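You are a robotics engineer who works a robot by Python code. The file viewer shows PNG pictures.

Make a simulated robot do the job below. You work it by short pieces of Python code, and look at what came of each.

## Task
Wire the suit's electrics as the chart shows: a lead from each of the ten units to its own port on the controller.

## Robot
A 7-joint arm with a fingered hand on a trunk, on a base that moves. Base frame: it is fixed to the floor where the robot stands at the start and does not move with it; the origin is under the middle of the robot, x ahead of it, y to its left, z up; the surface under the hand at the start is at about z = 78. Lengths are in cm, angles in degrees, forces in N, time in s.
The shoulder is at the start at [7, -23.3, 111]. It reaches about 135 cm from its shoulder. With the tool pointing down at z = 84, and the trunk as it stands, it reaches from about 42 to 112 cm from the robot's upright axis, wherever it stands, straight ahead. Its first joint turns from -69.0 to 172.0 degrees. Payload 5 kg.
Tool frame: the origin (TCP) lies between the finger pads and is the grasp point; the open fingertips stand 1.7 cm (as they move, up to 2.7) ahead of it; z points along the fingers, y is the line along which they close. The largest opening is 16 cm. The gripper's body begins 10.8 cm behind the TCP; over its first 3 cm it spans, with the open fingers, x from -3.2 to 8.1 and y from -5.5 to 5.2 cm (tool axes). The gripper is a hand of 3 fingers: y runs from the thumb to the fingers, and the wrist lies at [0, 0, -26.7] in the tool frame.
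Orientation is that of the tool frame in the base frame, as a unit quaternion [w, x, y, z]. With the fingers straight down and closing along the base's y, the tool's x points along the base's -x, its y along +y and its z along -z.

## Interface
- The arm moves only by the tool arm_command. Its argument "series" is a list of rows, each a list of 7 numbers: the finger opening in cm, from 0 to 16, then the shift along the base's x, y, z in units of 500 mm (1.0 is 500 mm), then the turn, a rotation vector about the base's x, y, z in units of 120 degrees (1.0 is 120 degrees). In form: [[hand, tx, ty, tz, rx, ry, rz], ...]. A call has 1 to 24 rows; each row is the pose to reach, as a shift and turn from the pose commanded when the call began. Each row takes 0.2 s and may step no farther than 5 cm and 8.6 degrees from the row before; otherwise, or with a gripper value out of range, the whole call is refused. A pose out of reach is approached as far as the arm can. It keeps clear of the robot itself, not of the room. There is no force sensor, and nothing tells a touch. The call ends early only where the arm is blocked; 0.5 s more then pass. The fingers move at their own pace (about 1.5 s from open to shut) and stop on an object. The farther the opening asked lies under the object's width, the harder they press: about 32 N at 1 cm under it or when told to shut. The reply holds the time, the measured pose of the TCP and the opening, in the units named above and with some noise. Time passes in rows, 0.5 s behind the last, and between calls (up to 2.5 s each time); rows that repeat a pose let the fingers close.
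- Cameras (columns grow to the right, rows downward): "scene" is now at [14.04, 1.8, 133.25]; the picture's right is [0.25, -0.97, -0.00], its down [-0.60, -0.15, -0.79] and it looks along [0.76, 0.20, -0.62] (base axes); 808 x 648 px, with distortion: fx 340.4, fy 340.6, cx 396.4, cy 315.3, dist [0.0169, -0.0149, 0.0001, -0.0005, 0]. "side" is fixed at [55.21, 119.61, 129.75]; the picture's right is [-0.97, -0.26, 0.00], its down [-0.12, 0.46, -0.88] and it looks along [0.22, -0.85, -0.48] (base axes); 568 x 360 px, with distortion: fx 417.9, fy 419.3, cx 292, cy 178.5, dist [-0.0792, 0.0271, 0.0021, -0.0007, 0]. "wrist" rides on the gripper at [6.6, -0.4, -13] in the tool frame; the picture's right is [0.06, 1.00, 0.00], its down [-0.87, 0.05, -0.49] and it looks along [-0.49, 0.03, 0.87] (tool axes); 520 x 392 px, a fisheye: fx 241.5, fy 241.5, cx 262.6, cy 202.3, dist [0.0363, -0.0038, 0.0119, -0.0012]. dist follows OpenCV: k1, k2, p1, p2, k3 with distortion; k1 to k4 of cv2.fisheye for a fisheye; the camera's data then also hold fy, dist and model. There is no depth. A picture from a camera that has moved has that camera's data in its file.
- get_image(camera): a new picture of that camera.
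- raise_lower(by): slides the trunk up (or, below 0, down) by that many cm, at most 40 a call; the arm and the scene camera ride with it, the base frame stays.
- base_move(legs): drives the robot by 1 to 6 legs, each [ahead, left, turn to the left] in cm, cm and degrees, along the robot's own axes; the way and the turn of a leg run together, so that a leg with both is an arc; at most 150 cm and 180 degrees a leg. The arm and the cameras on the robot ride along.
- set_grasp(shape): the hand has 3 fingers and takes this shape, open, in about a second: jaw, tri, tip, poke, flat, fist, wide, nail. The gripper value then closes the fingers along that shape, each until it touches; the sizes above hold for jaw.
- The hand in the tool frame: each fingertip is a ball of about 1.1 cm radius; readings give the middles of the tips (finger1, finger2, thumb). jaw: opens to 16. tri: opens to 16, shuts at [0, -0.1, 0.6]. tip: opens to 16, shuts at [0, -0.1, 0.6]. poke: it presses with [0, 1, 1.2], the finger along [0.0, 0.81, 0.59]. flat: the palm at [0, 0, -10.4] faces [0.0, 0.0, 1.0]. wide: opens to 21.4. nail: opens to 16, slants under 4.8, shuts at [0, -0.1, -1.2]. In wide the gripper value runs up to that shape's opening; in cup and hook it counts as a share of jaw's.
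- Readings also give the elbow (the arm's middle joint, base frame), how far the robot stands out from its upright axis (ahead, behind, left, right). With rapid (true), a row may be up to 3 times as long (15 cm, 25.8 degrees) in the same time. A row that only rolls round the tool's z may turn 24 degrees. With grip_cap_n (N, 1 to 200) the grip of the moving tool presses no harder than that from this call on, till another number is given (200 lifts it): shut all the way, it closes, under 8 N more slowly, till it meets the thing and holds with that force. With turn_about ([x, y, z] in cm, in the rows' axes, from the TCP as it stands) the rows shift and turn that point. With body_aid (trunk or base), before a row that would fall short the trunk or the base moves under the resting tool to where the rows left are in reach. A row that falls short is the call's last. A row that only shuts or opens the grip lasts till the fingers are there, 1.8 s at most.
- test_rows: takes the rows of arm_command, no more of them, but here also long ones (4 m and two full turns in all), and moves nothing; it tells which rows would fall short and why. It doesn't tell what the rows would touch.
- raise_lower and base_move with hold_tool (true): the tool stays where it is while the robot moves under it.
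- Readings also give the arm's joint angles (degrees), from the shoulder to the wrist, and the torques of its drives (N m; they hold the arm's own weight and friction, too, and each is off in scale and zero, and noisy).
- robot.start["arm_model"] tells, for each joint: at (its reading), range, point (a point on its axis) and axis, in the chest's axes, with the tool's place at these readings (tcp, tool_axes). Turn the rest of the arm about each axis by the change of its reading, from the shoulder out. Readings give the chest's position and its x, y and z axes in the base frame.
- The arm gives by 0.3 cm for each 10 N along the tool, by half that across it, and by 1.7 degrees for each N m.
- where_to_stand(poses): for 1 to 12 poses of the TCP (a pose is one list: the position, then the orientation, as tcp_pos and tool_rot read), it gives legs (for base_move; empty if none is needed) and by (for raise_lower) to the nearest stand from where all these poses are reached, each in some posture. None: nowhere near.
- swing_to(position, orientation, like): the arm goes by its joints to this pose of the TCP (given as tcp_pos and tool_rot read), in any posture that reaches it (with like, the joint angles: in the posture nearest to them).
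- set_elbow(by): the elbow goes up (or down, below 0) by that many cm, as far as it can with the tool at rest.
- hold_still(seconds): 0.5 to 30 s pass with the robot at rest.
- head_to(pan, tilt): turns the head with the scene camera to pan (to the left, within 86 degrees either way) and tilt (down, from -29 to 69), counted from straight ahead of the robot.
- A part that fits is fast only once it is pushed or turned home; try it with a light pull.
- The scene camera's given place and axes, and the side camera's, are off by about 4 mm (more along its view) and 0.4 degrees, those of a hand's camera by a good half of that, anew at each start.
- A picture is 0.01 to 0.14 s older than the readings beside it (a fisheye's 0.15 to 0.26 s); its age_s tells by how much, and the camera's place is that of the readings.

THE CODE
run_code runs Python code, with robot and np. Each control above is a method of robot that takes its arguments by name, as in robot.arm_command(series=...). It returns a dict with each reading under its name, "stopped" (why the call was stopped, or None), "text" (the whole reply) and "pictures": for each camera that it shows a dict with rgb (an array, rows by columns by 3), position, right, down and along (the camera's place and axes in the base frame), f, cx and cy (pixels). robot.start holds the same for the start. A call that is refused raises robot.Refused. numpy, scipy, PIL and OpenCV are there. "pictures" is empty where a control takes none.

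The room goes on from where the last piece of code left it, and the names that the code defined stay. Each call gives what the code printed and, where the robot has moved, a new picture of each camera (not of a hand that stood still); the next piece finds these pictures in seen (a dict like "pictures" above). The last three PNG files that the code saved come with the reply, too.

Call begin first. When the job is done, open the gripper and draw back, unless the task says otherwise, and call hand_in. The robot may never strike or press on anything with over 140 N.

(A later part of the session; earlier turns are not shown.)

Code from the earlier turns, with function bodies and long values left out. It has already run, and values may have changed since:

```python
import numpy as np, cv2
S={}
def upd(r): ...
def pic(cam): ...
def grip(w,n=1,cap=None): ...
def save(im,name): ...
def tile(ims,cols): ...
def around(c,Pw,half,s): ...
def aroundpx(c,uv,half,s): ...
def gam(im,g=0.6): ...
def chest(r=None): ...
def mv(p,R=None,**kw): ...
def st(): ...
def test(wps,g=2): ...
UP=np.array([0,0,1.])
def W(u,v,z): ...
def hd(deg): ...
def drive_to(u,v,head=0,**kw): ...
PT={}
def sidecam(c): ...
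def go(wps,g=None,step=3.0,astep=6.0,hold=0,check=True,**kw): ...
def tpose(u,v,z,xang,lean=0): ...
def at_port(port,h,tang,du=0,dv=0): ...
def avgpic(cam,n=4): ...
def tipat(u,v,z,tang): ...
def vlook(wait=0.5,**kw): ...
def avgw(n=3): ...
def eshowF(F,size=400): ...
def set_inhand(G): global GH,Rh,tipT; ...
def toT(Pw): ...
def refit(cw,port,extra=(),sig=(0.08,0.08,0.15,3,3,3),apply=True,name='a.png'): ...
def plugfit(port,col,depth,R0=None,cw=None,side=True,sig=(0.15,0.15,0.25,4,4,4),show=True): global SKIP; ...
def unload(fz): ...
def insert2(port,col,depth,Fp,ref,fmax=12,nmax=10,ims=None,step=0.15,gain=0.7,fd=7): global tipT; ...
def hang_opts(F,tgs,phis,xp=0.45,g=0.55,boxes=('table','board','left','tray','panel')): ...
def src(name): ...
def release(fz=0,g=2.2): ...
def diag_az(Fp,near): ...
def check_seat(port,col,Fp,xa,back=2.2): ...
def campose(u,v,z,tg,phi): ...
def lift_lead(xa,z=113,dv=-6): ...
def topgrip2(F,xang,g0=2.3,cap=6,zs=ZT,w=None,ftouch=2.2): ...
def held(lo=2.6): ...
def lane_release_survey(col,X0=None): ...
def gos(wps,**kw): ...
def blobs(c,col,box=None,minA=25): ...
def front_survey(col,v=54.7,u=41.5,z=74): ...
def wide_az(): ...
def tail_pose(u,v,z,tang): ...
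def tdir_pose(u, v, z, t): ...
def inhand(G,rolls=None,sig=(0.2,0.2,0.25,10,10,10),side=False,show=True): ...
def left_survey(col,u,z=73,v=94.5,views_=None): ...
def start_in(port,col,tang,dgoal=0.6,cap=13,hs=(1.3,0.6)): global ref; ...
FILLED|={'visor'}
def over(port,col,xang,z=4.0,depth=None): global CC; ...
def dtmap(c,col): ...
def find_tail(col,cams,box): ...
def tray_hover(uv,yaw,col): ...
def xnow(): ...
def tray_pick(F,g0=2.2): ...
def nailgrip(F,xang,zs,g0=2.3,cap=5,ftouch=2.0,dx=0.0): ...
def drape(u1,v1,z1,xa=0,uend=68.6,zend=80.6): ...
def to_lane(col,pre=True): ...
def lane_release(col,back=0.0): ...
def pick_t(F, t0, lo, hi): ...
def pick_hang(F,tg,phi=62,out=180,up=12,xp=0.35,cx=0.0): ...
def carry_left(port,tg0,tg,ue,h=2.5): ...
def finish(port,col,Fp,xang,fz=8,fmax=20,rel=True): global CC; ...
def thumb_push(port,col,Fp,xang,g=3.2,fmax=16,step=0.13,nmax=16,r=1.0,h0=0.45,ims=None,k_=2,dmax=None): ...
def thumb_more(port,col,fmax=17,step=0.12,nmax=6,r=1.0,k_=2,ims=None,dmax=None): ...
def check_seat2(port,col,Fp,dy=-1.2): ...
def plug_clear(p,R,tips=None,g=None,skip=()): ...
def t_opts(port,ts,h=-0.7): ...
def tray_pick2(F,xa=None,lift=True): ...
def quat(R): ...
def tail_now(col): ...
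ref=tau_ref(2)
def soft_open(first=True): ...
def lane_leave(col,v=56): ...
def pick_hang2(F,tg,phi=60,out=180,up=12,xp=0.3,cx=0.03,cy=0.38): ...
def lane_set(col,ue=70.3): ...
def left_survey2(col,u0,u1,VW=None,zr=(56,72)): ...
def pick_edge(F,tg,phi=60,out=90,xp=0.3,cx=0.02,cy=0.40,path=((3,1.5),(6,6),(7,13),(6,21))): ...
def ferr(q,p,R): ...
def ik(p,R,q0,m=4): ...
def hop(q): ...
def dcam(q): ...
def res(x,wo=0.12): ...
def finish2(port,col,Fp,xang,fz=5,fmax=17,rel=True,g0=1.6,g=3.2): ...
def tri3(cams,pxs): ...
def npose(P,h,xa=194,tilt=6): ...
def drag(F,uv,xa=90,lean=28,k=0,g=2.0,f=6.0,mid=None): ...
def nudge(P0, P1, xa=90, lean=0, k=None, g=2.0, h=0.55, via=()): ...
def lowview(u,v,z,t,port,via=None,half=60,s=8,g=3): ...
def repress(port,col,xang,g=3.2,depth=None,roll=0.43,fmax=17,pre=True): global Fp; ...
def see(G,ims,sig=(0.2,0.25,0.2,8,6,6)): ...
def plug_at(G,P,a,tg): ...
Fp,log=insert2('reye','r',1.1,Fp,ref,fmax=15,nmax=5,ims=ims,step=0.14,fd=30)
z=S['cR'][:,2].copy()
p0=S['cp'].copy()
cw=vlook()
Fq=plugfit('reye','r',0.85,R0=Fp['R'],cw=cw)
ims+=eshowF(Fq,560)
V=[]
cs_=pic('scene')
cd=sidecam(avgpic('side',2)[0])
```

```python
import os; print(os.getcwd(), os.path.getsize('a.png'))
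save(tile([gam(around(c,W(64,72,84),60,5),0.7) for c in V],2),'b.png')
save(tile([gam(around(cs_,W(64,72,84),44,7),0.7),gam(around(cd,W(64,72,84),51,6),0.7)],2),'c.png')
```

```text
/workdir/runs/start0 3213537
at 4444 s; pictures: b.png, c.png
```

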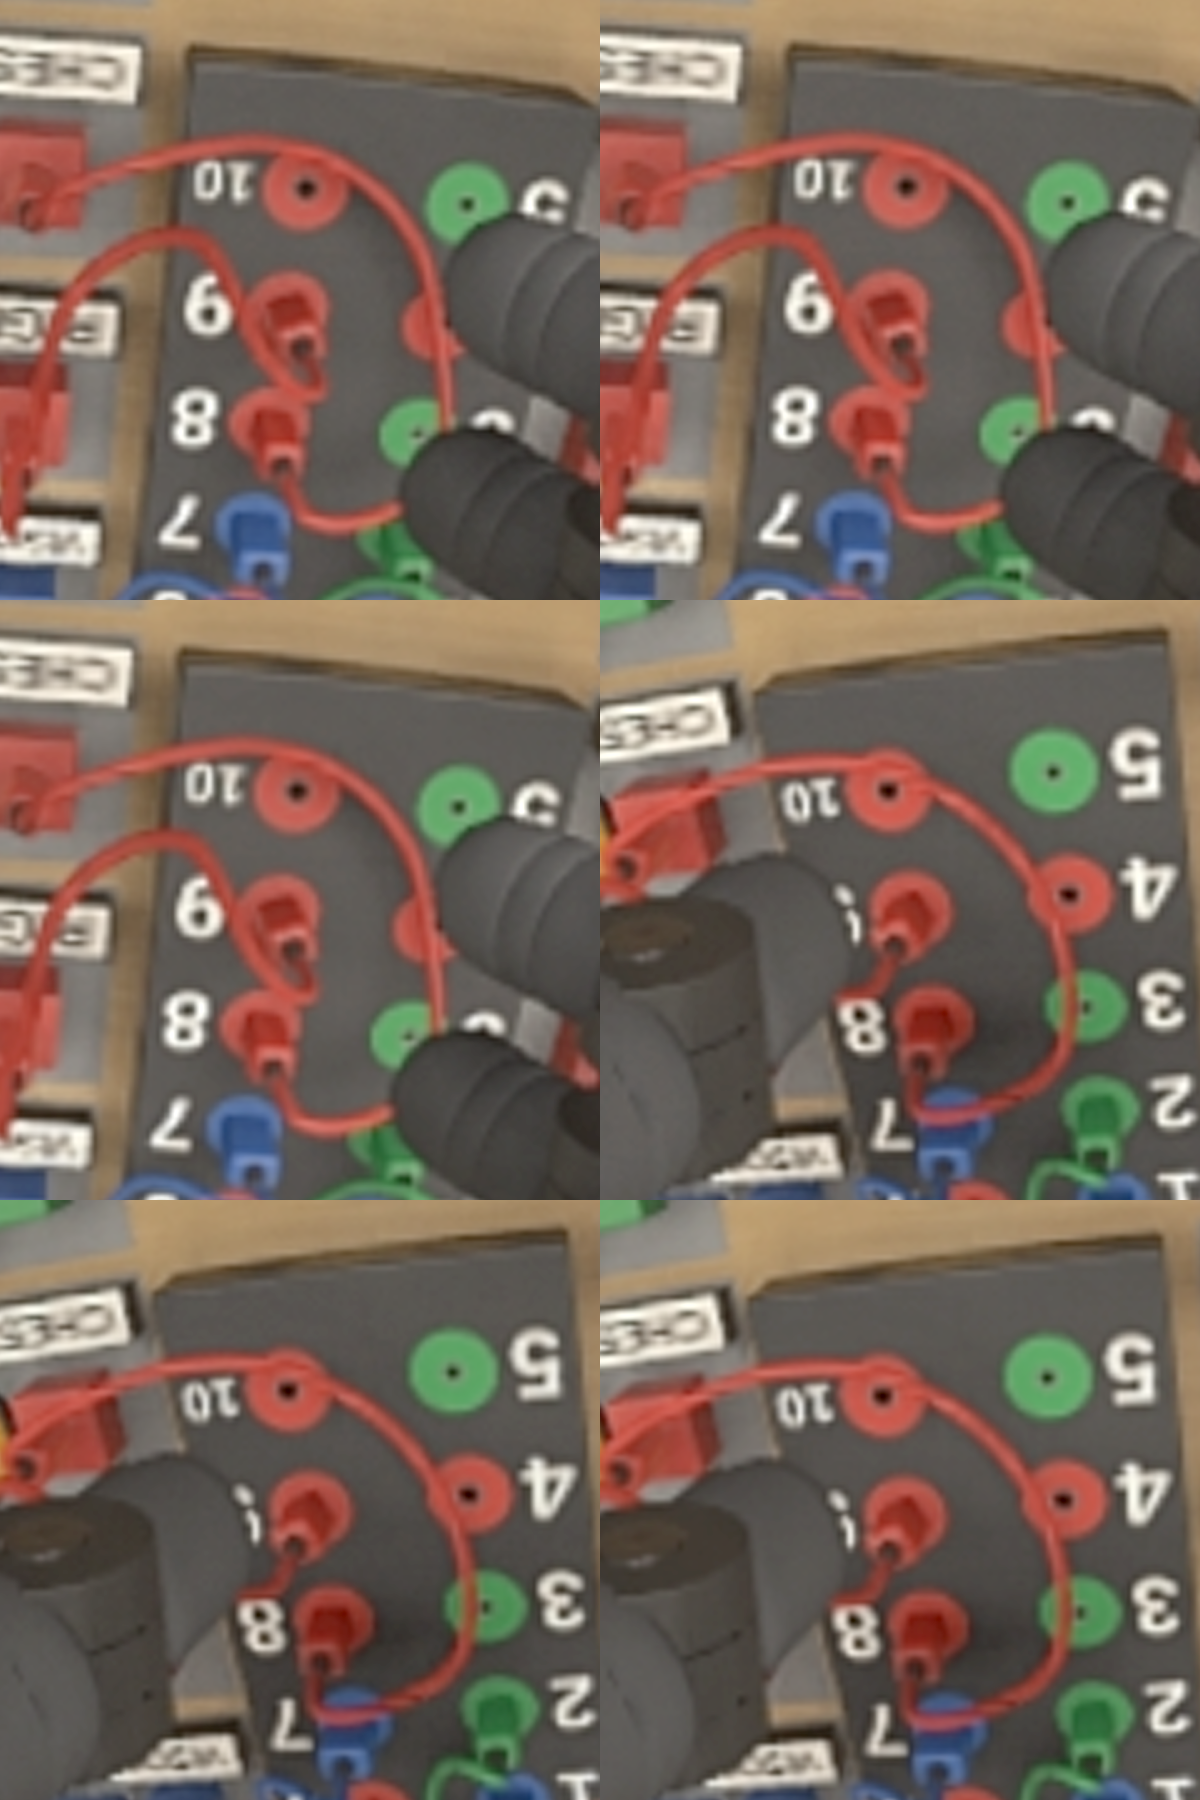

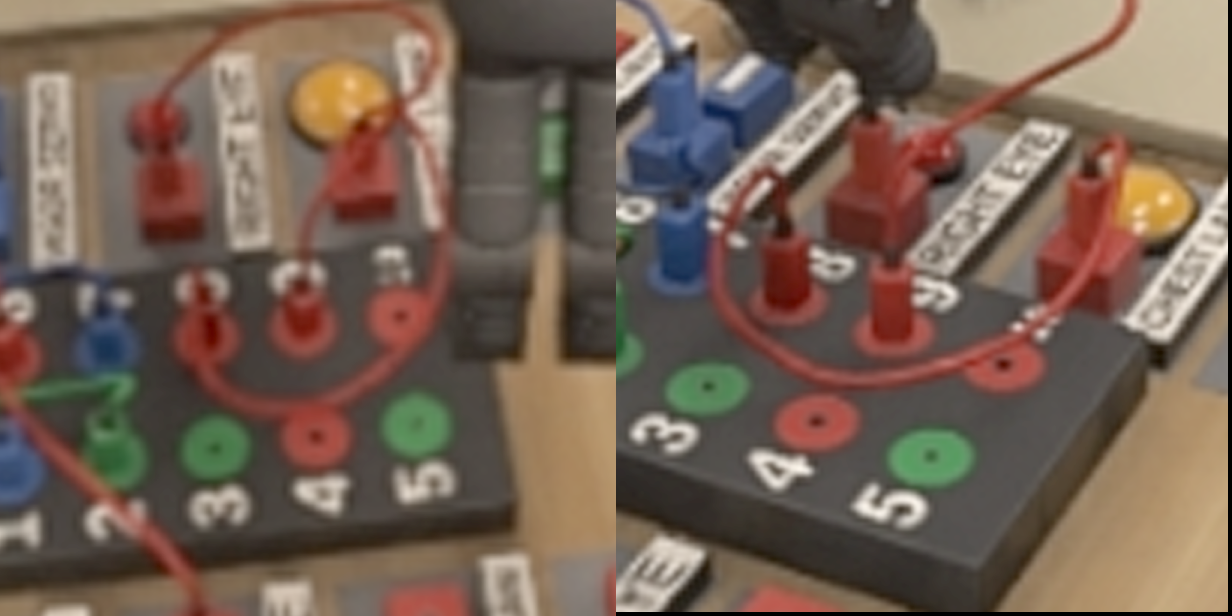

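```python
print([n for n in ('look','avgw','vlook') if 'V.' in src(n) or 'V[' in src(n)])
gos([tpose(62,76,107,140)],step=2,g=6)
drive_to(73,153,-90,hold_tool=True); S['off']=np.zeros(3); st()
F=left_survey2('g',76,84,VW=[(150,52,(-5,4,2.5)),(132,54,(-4,5.5,2.5)),(115,54,(-2.5,6,3))])
hang_opts(F,(115,125,135,145),(55,59),xp=0.35,boxes=('table','board','left','panel','jamb'))
```

```text
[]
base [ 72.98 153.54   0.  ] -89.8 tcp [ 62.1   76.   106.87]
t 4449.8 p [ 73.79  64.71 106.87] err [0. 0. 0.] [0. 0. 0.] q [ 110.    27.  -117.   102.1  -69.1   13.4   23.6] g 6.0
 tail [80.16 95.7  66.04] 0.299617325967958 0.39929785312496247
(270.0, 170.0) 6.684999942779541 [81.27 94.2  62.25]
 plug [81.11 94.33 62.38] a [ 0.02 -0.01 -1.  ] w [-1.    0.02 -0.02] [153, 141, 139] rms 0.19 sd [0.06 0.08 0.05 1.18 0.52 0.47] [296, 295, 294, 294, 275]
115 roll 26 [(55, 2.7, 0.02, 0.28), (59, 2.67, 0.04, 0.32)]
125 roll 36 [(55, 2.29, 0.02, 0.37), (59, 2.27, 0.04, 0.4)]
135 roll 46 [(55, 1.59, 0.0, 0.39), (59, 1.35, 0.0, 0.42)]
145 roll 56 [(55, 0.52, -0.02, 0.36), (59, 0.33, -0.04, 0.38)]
at 4465 s; pictures: scene, wrist, side, a.png
```

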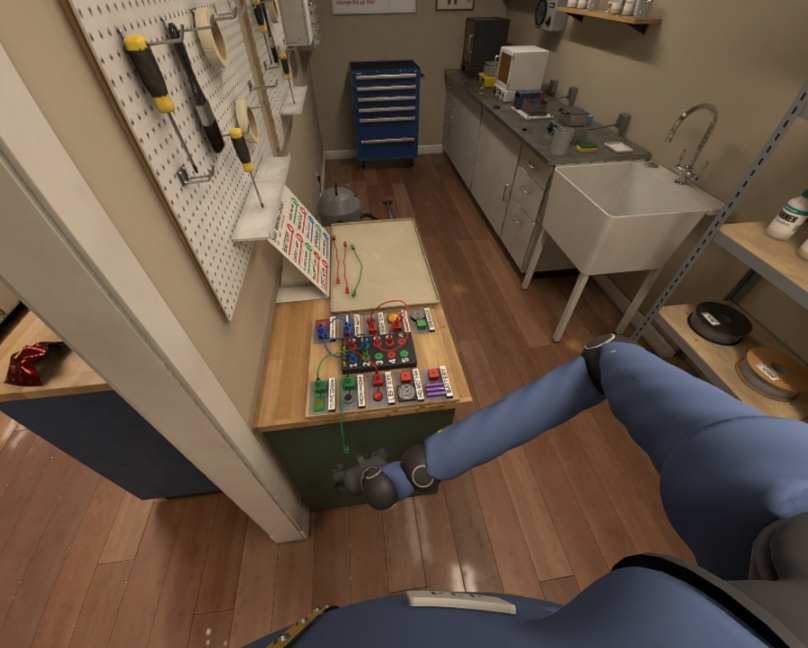

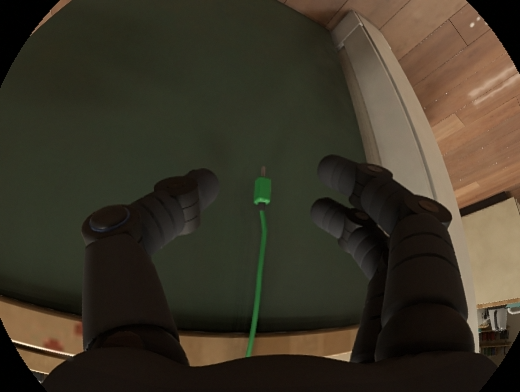

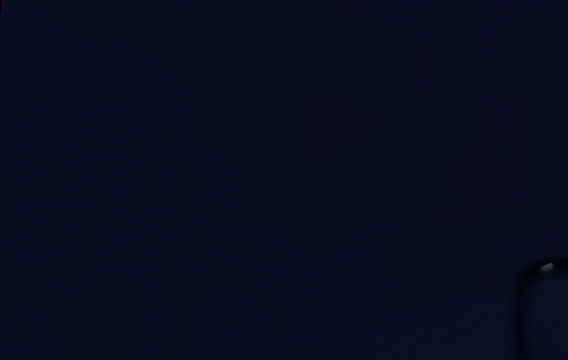

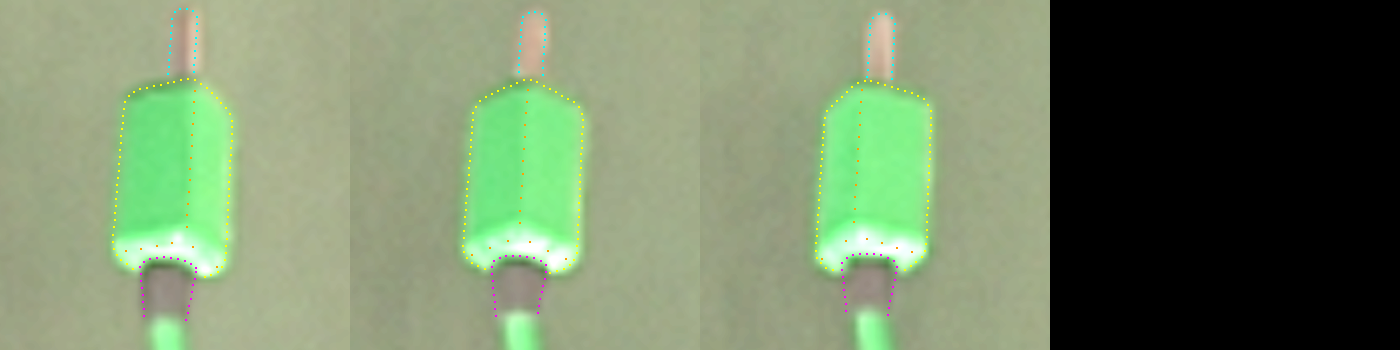

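```python
G=pick_edge(F,120,phi=56,cx=0.02,cy=0.33,xp=0.4,path=((1.5,1.5),(3.5,6),(4,12))); st()
```

```text
refit [81.15 94.31 62.38] [ 0.02 -0.01 -1.  ] [-1.    0.02 -0.02] [176, 154, 141, 139] 0.19
 in hand [0.16 0.42 0.95] a [ 0.56 -0.01  0.83] w [ 0.39 -0.88 -0.27] [201] rms 0.19 [(np.float64(134.3), 0.0, 0.0), (np.float64(134.2), 0.0, 0.1), (np.float64(134.2), 0.0, 0.0)]
 want [0.24 0.33 0.87]
1.7 [ 1.79  1.94 -1.97]
1.2 [ 1.42  1.58 -1.53]
0.7 [ 1.27  1.49 -1.45]
0.0 [ 1.27  1.49 -1.45]
[ 1.27  1.49 -1.45]
 in hand [0.29 0.28 0.96] a [ 0.58 -0.14  0.8 ] w [ 0.52 -0.69 -0.5 ] [155] rms 0.20 [(np.float64(109.4), 0.0, 0.0), (np.float64(109.4), 0.0, 0.0), (np.float64(109.4), 0.0, 0.0), (np.float64(109.4), 0.0, 0.0), (np.float64(109.3), 0.0, 0.0)]
 in hand [0.3  0.27 0.95] a [ 0.55 -0.16  0.82] w [ 0.53 -0.69 -0.49] [149] [109, 106, 104, 93] [ 1.27  1.41 -1.32]
 tipT [ 1.76 -0.17  3.15] axis [ 0.55 -0.16  0.82] t [ 0.84  0.11 -0.54]
t 4482.6 p [95.95 83.64 75.08] err [ 0.06 -0.08  0.02] [ 0.07  0.17 -0.1 ] q [ 52.2  30.4 -99.8 119.7 -33.1 -65.9  18.6] g 0.67
at 4483 s; pictures: scene, wrist, side, a.png
```

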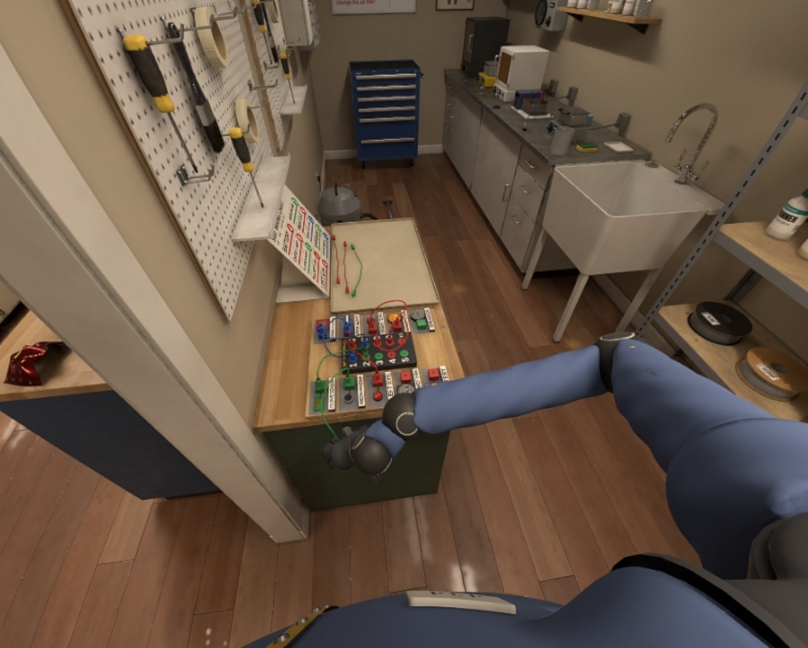

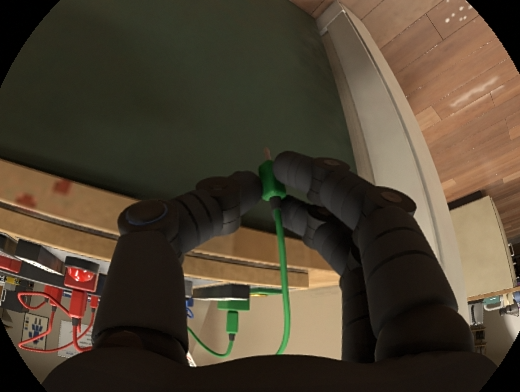

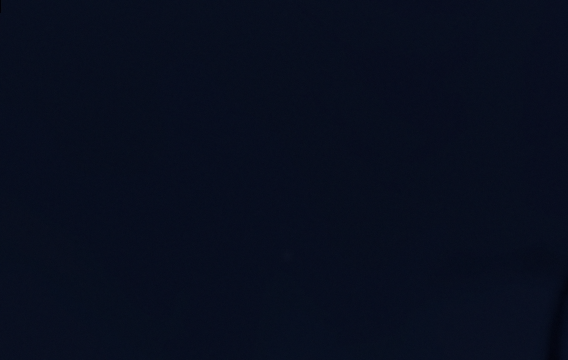

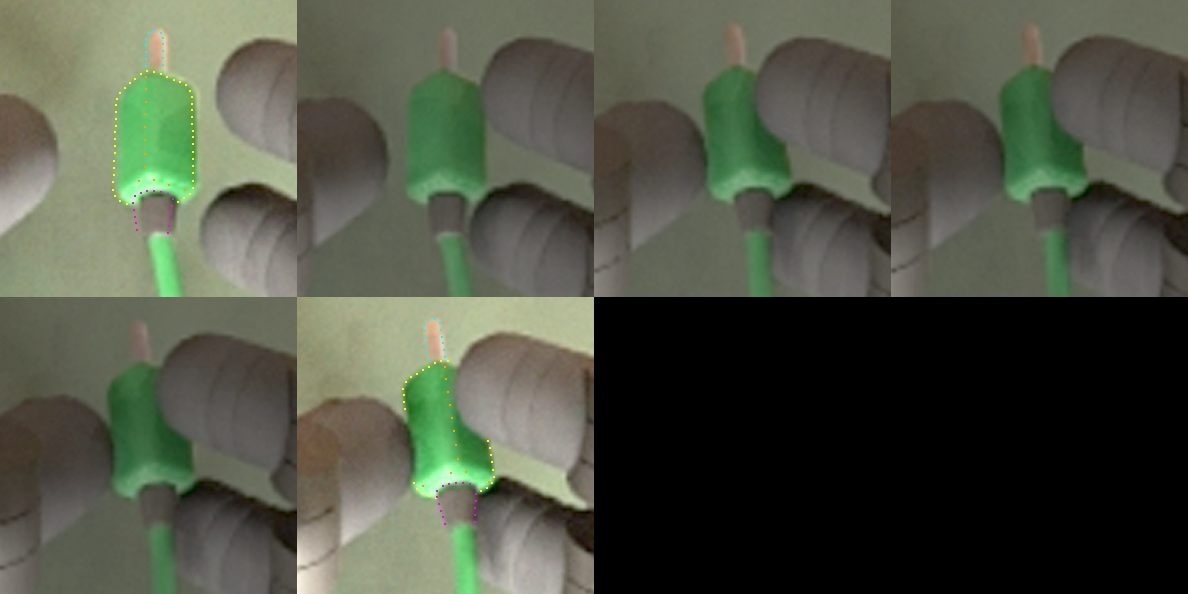

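```python
t_opts('p3',(160,170,180,190,200,210),h=-0.8)
WP=[tipat(80.5,98.5,84,125),tipat(77,96,93,138),tipat(72,88,97,165),tipat(67,80,95,182)]
print(test(WP))
for wp in WP:
    go([wp],step=1.3,astep=3); assert held(1.8)
G=inhand(GH); st(); print(chest()[0] if isinstance(chest(),tuple) else chest())
```

```text
160 {'p9': 0.66, 'p2': 0.81, 'p8': 1.1} {'board': 3.59, 'left': 3.43, 'right': 6.49}
170 {'p9': 0.79, 'p8': 0.79, 'p2': 0.99} {'board': 3.59, 'left': 3.58, 'right': 6.12}
180 {'p8': 0.45, 'p2': 1.2, 'p9': 1.22} {'board': 3.59, 'left': 3.75, 'right': 5.89}
190 {'p8': 0.09, 'p2': 1.44, 'p9': 1.84} {'board': 3.59, 'left': 3.95, 'right': 5.75}
200 {'p8': -0.02, 'p2': 1.57, 'p7': 2.07} {'board': 3.59, 'left': 4.16, 'right': 5.7}
210 {'p8': 0.15, 'p2': 1.28, 'p7': 1.65} {'board': 3.59, 'left': 4.39, 'right': 5.73}
every row is in reach
fingertips at the last pose, as now bent (base frame): [[78.1, 69.0, 97.6], [80.6, 68.8, 99.2], [79.2, 66.1, 98.1]]
 in hand [0.24 0.37 1.2 ] a [ 0.47 -0.06  0.88] w [ 0.57 -0.74 -0.36] [112] [96, 95, 94, 91] [ 1.1   1.41 -1.32]
 tipT [1.51 0.21 3.55] axis [ 0.47 -0.06  0.88] t [ 0.88  0.03 -0.47]
t 4492.3 p [78.88 67.33 98.69] err [-0.11 -0.1   0.12] [ 0.07  0.17 -0.23] q [ 81.1  40.2 -89.6  97.2 -65.3  20.4 -36.1] g 0.62
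[ 96.46 138.42 140.59]
at 4492 s; pictures: scene, wrist, side
```

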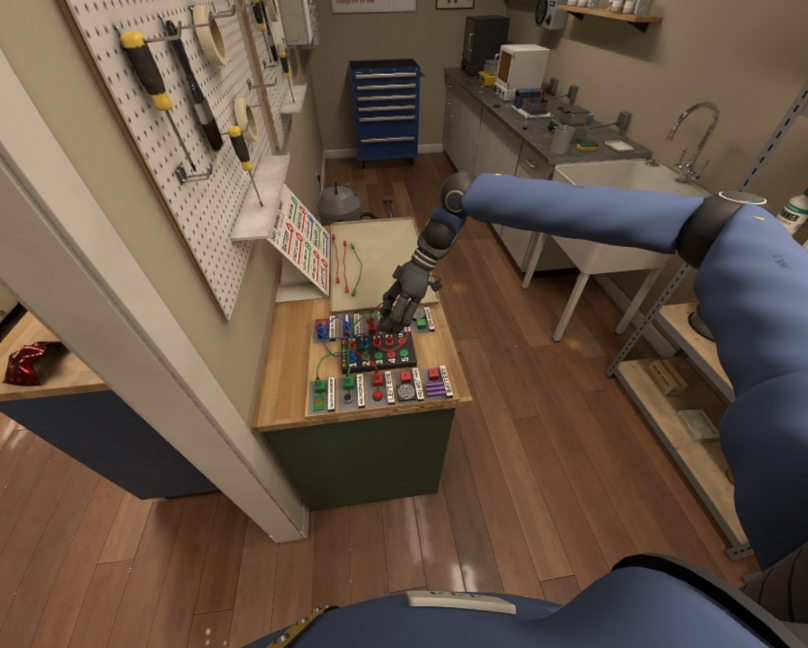

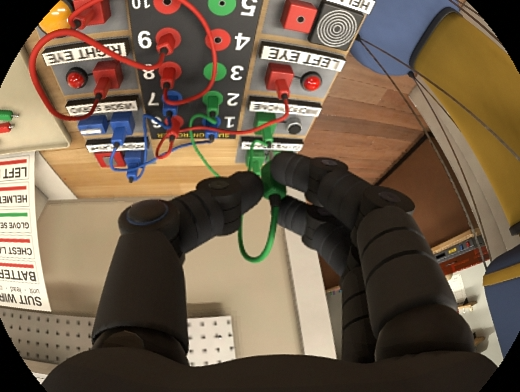

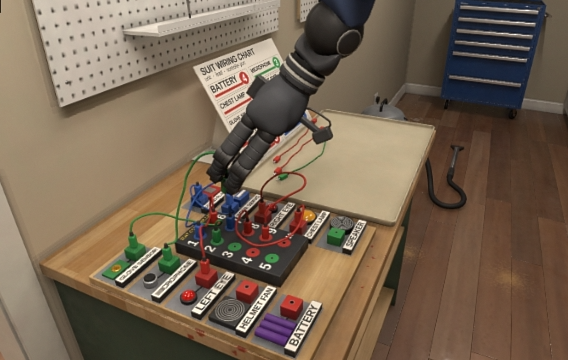

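```python
gos([at_port('p3',6,168,du=-1,dv=2),at_port('p3',2.6,168,dv=0.8)],step=1.0,astep=3); upd(robot.hold_still(seconds=0.7))
G=inhand(GH,side=True); G=refit(S['cw'],'p3',name='b.png'); st()
t_opts('p3',(150,160,170,180),h=-0.8)
save(tile([gam(around(sidecam(avgpic('side',2)[0]),W(*PT['p3'])+UP*3,42,7),0.7),gam(aroundpx(S['cw'],(270,160),98,3),0.7)],2),'c.png')
```

```text
in hand [0.19 0.37 1.29] a [ 0.4  -0.11  0.91] w [ 0.88  0.34 -0.34] [126, 4] [96, 91, 83, 82] [ 1.04  1.34 -1.43]
 tipT [1.25 0.07 3.72] axis [ 0.4  -0.11  0.91] t [ 0.92  0.05 -0.39]
 fit [0.18 0.37 1.33] [ 0.4  -0.11  0.91] [126, 4] rms 0.26 [0.04 0.01 0.09 1.27 0.42 0.53] [(np.float64(96.8), 0.0, 0.0), (np.float64(96.5), 0.01, 0.1)] dv [0. 0. 0.]
 tipT [1.24 0.06 3.76] axis [ 0.4  -0.11  0.91] t [ 0.92  0.05 -0.39]
t 4497.2 p [80.39 64.57 89.11] err [-0.04  0.06  0.21] [ 0.12 -0.    0.2 ] q [ 73.9  39.2 -90.3  99.1 -56.5  -0.1 -23.2] g 0.4
150 {'p2': 0.66, 'p9': 1.27, 'p8': 1.37} {'board': 4.13, 'left': 3.83, 'right': 7.22}
160 {'p2': 0.74, 'p8': 1.07, 'p9': 1.19} {'board': 4.13, 'left': 3.98, 'right': 7.01}
170 {'p8': 0.8, 'p2': 0.87, 'p9': 1.36} {'board': 4.13, 'left': 4.16, 'right': 6.73}
180 {'p8': 0.59, 'p2': 1.06, 'p9': 1.74} {'board': 4.13, 'left': 4.37, 'right': 6.53}
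at 4497 s; pictures: scene, wrist, side, b.png, c.png
```

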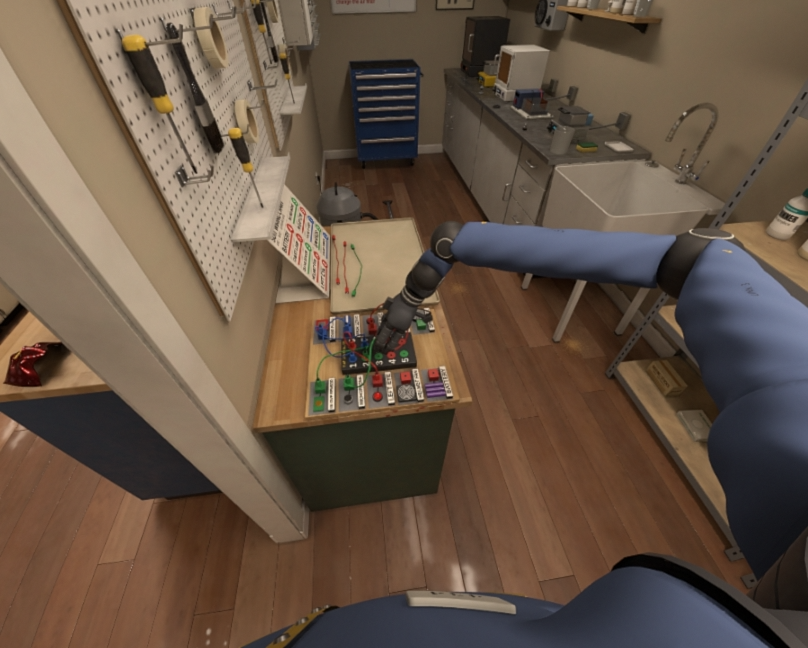

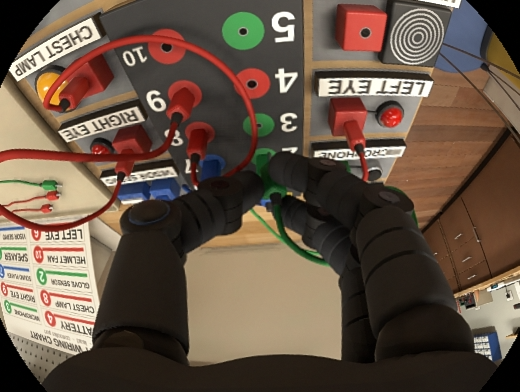

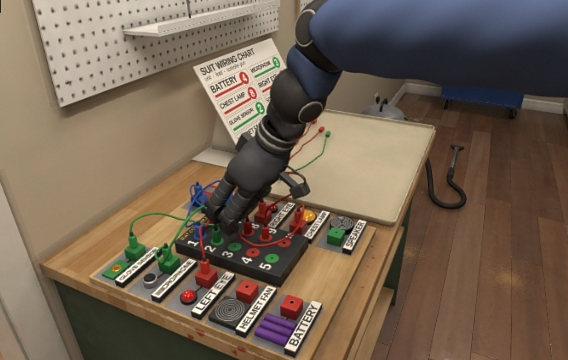

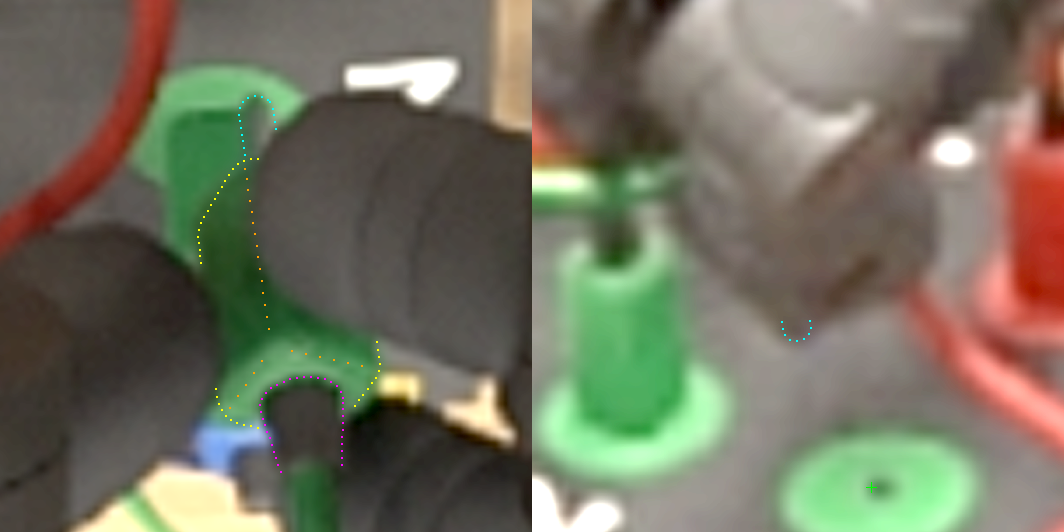

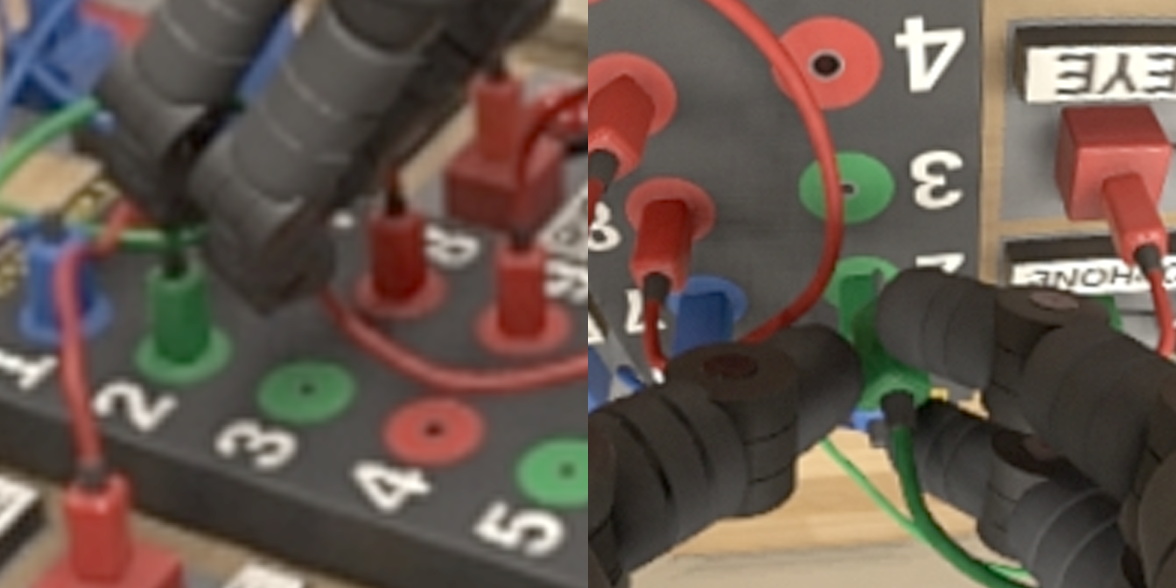

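```python
grip(0,1,cap=4.5)
mv(*at_port('p3',2.0,190,dv=0.3),step=0.8,astep=4); upd(robot.hold_still(seconds=0.6))
G=inhand(GH,side=True,rolls=(0,15,-15)); G=refit(S['cw'],'p3',name='b.png'); st()
t_opts('p3',(180,190,200),h=-0.8)
```

```text
in hand [0.2  0.34 1.43] a [ 0.44 -0.11  0.89] w [ 0.78  0.53 -0.32] [115, 37] [112, 111, 109] [ 1.05  1.34 -1.43]
 tipT [1.37 0.05 3.81] axis [ 0.44 -0.11  0.89] t [ 0.9   0.05 -0.43]
 fit [0.2  0.34 1.44] [ 0.44 -0.11  0.89] [114, 34] rms 0.23 [0.02 0.01 0.05 1.42 0.5  0.6 ] [(np.float64(111.6), 0.0, 0.0), (np.float64(111.6), 0.0, 0.1)] dv [ 0.03 -0.    0.  ]
 tipT [1.37 0.05 3.82] axis [ 0.44 -0.11  0.89] t [ 0.9   0.05 -0.44]
t 4500.8 p [80.4  63.81 88.39] err [-0.1   0.03 -0.01] [-0.11 -0.05 -0.14] q [ 79.4  31.  -95.7  87.4 -66.5  12.5 -44.8] g 0.39
180 {'p8': 0.67, 'p2': 1.21, 'p9': 1.65} {'board': 4.02, 'left': 4.26, 'right': 6.58}
190 {'p8': 0.42, 'p2': 1.42, 'p9': 2.15} {'board': 4.02, 'left': 4.48, 'right': 6.44}
200 {'p8': 0.35, 'p2': 1.65, 'p7': 2.15} {'board': 4.02, 'left': 4.72, 'right': 6.4}
at 4501 s; pictures: scene, wrist, side, b.png
```

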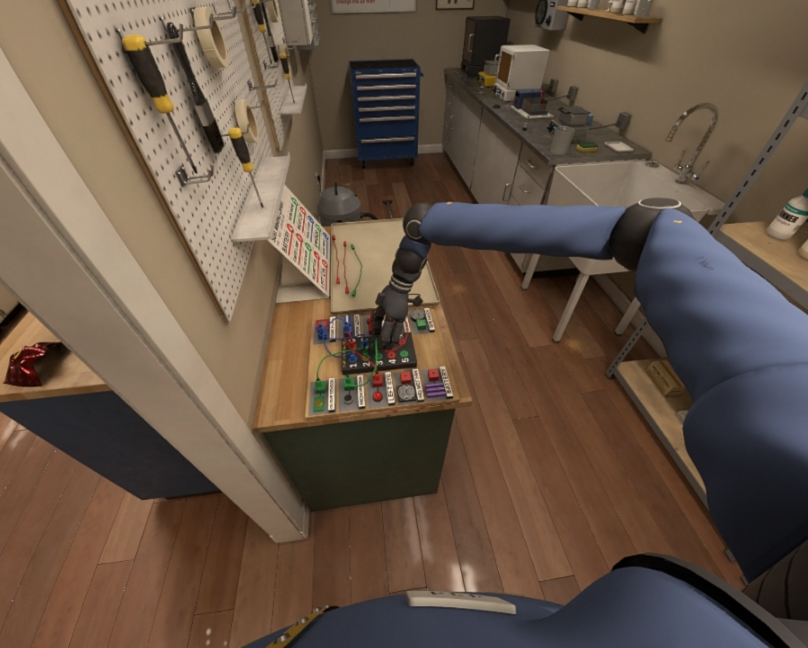

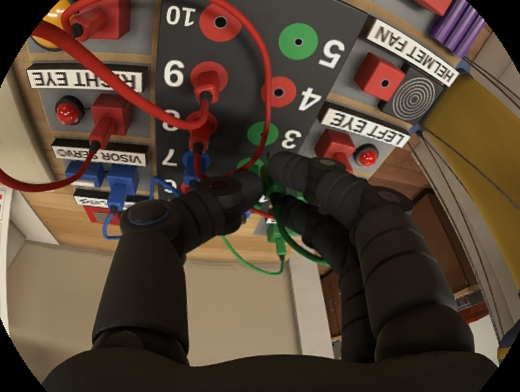

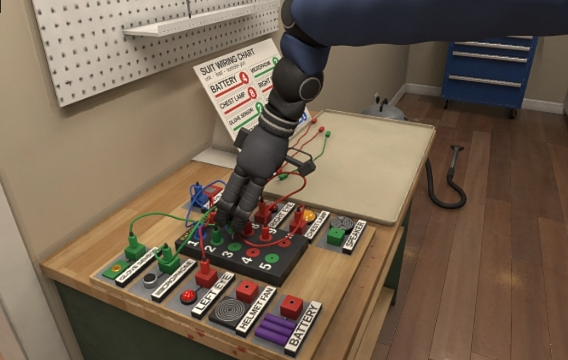

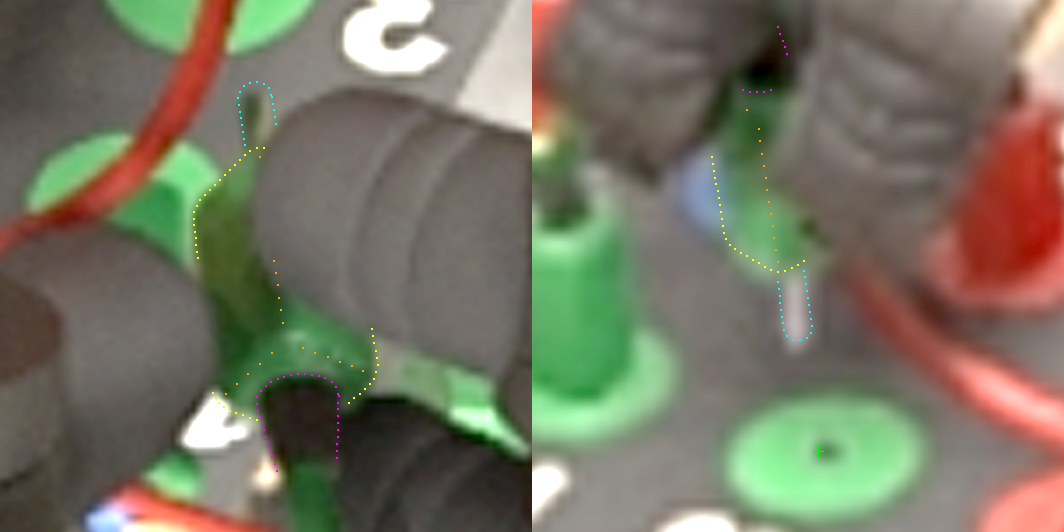

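```python
Fp,log=start_in('p3','g',188,dgoal=0.8,cap=10); print(log)
```

```text
fit [0.18 0.34 1.46] [ 0.44 -0.12  0.89] [119, 38] rms 0.25 [0.02 0.01 0.05 1.69 0.41 0.48] [(np.float64(118.1), 0.0, 0.0), (np.float64(118.1), 0.0, 0.0)] dv [ 0.02 -0.   -0.  ]
 tipT [1.35 0.02 3.84] axis [ 0.44 -0.12  0.89] t [ 0.9   0.06 -0.43]
 fit [0.18 0.37 1.42] [ 0.41 -0.14  0.9 ] [117, 38] rms 0.25 [0.02 0.01 0.05 1.66 0.4  0.46] [(np.float64(113.2), 0.0, 0.0), (np.float64(112.7), 0.0, 0.6)] dv [0.03 0.   0.  ]
 tipT [1.27 0.   3.83] axis [ 0.41 -0.14  0.9 ] t [ 0.91  0.06 -0.4 ]
  vservo [ 0.13  0.   -0.  ] [ 0.13  0.27 -0.29] 41
  vservo [-0.08 -0.01  0.04] [ 0.11  0.25 -0.32] 36
  vservo [-0.03  0.05  0.  ] [ 0.1   0.24 -0.31] 41
  d -0.01 F 0.8 [0.09 0.01] [ 1.05  1.56 -1.26]
  d 0.13 F 1.5 [-0.03 -0.03] [ 1.05  1.56 -1.26]
  d 0.22 F 0.7 [-0.    0.02] [ 1.05  1.56 -1.26]
  d 0.33 F 2.5 [ 0.01 -0.02] [ 1.05  1.56 -1.26]
  d 0.41 F 4.5 [-0.02  0.01] [ 1.05  1.56 -1.26]
  depth 0.48 axis [-0.02 -0.03 -1.  ] n [ 0.32  0.95 -0.04] [82, 22] sdz 0.04
  depth 0.59 axis [ 0.05 -0.02 -1.  ] n [ 0.22  0.98 -0.01] [77, 24] sdz 0.04
     F 2.7 tool z 3.34 [ 1.05  1.56 -1.05]
  depth 0.70 axis [ 0.02 -0.02 -1.  ] n [ 0.09  1.   -0.02] [90, 18] sdz 0.04
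     F 4.0 tool z 3.22 [ 1.05  1.56 -1.05]
  depth 0.74 axis [ 0.01  0.01 -1.  ] n [0.07 1.   0.01] [86, 19] sdz 0.04
     F 5.8 tool z 3.10 [ 1.05  1.62 -1.05]
  depth 0.77 axis [ 0.01  0.01 -1.  ] n [0.04 1.   0.01] [79, 21] sdz 0.04
     F 7.2 tool z 3.03 [ 1.05  1.62 -1.05]
  depth 0.85 axis [ 0.    0.02 -1.  ] n [0.02 1.   0.02] [81, 19] sdz 0.04
     F 9.9 tool z 2.92 [ 1.05  1.62 -1.05]
[(np.float64(0.5914137169856257), 2.685878586961053), (np.float64(0.6954387257541139), 3.9837264209960273), (np.float64(0.7440736895148188), 5.839199134719816), (np.float64(0.7747471614703709), 7.1997784793488195), (np.float64(0.8533030939420154), 9.90784668621266)]
at 4519 s; pictures: scene, wrist, side, b.png, a.png
```

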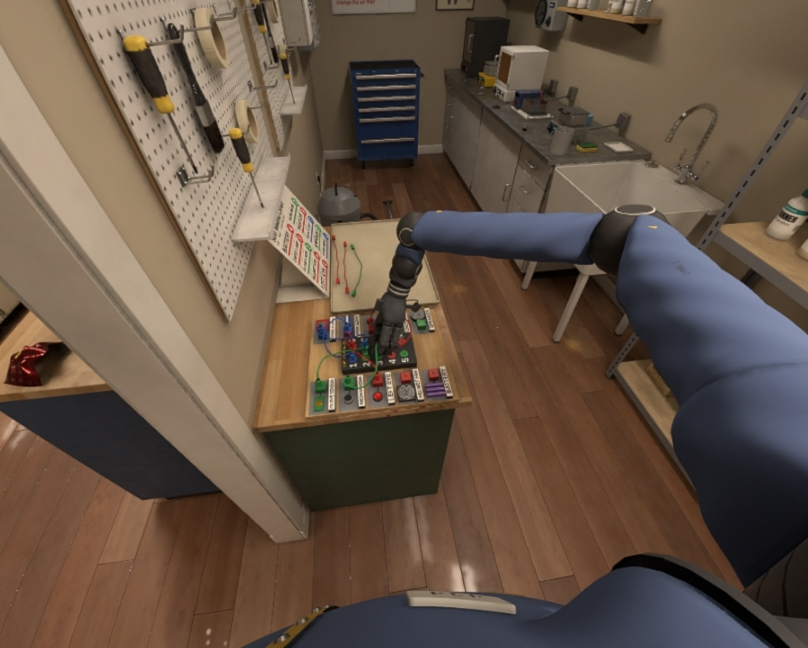

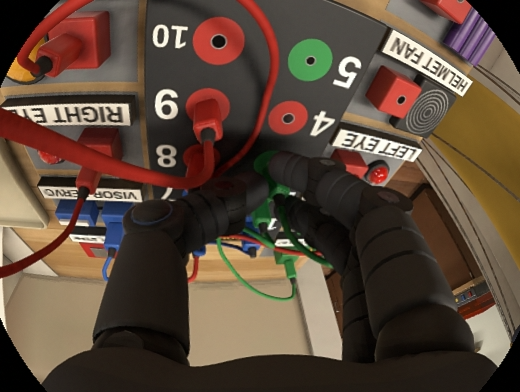

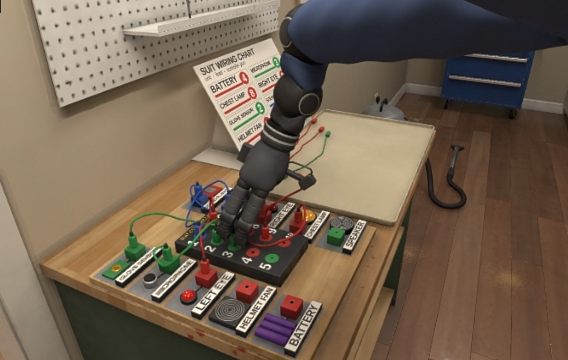

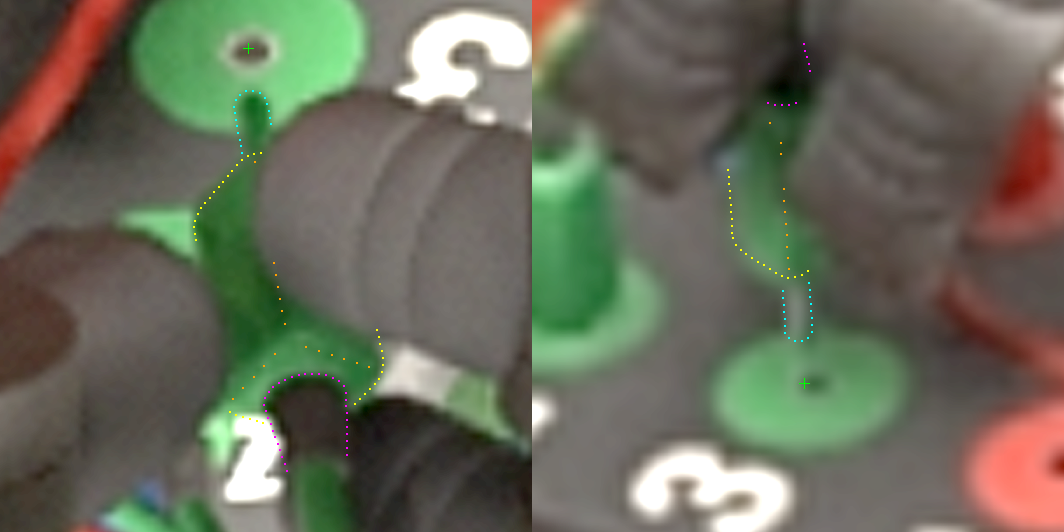

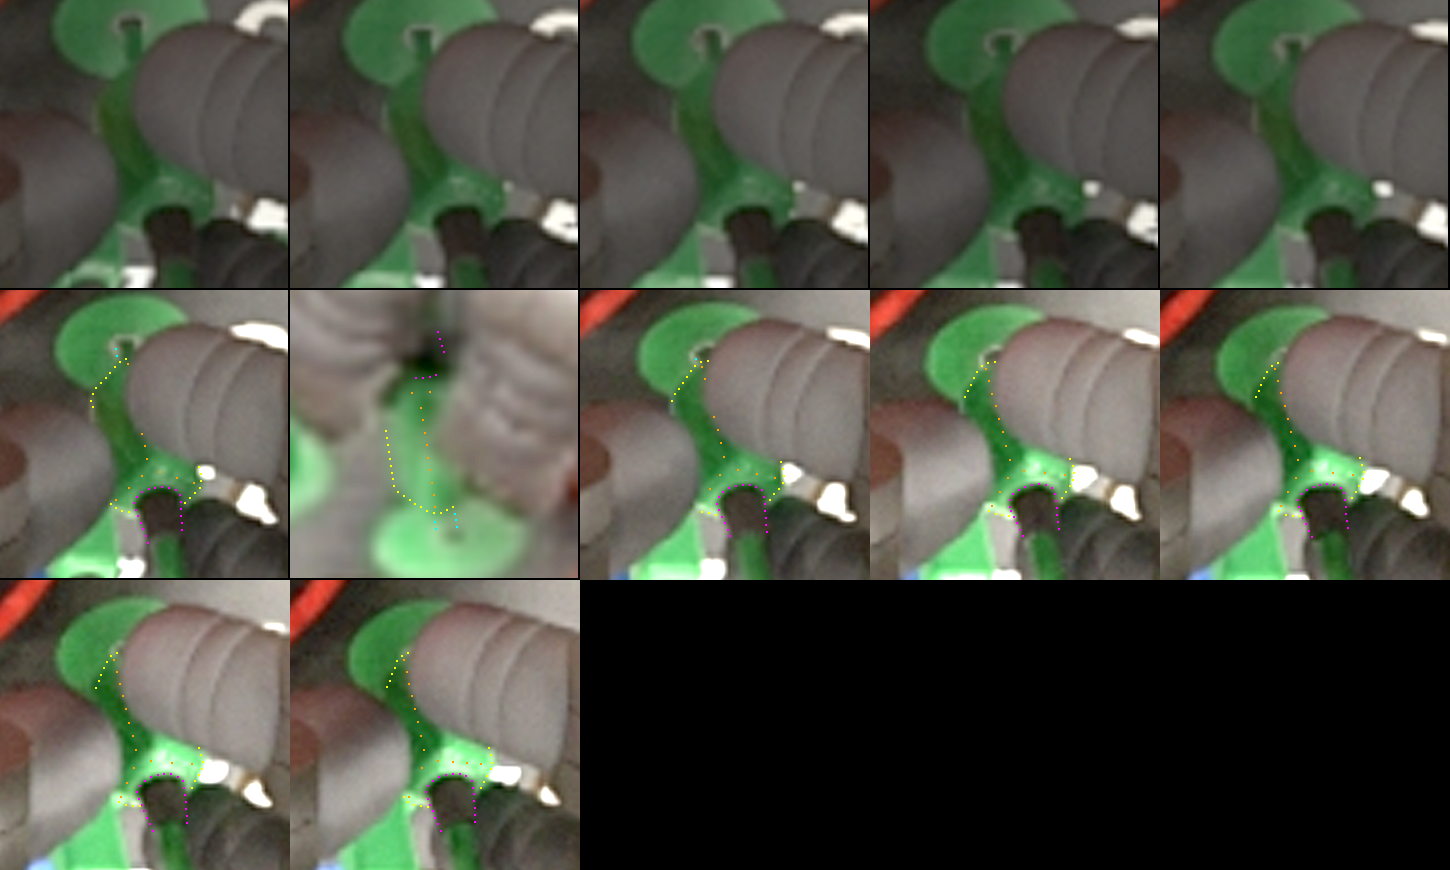

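```python
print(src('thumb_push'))
unload(9); grip(0.8,1,cap=5); grip(1.35,1); mv(S['cp']+S['cR'][:,1]*0.3); print(S['tips'][:,1])
mv(S['cp']+UP*1.5,step=0.5); mv(S['cp']+UP*1.7,step=0.6,g=1.8)
F_,log=finish2('p3','g',Fp,200,rel=False)
```

```text
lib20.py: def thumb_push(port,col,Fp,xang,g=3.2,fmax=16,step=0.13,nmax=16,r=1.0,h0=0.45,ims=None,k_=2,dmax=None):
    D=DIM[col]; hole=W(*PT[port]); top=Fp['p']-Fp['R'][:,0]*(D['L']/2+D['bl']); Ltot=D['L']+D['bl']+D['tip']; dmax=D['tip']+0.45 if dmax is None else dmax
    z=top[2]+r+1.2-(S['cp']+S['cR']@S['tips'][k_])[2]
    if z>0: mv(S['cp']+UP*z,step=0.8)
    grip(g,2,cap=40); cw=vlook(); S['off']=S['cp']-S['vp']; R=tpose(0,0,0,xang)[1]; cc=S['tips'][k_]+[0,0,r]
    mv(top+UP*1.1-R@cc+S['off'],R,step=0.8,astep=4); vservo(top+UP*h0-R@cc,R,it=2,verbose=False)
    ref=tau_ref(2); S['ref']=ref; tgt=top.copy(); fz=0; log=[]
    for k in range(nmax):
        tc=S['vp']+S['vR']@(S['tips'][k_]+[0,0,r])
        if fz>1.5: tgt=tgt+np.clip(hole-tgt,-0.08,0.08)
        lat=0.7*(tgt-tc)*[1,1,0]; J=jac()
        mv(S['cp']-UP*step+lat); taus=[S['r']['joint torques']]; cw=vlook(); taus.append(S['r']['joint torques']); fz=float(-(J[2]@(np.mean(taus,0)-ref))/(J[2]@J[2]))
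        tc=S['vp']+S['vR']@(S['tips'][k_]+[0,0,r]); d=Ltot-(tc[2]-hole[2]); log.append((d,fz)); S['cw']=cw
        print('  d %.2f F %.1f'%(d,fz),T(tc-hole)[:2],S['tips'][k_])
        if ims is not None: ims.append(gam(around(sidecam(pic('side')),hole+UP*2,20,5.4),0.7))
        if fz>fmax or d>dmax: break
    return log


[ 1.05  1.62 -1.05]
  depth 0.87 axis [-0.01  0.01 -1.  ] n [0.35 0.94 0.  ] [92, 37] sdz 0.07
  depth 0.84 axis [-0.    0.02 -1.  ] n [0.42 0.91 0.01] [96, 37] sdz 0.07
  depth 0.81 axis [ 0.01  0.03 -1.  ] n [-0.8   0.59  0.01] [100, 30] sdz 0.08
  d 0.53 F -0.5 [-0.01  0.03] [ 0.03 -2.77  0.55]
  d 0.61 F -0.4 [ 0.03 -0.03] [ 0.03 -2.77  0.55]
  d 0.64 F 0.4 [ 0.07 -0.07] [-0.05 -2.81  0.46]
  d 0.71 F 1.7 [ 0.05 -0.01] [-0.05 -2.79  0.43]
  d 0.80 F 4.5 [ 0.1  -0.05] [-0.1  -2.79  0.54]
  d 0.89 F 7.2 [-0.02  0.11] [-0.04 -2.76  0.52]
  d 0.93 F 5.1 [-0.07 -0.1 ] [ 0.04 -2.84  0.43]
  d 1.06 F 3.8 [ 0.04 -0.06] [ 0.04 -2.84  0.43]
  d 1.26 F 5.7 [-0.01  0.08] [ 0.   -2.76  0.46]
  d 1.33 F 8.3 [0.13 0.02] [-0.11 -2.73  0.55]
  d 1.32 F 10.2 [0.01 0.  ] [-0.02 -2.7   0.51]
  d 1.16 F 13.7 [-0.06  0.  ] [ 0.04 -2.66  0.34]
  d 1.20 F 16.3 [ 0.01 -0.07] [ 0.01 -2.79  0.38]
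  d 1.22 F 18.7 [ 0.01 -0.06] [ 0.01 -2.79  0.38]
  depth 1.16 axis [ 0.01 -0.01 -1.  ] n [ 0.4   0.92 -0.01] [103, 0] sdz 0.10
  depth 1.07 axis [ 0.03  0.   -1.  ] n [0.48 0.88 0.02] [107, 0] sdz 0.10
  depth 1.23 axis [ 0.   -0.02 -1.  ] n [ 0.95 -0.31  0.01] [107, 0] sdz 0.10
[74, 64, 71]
at 4551 s; pictures: scene, wrist, side, a.png, b.png
```

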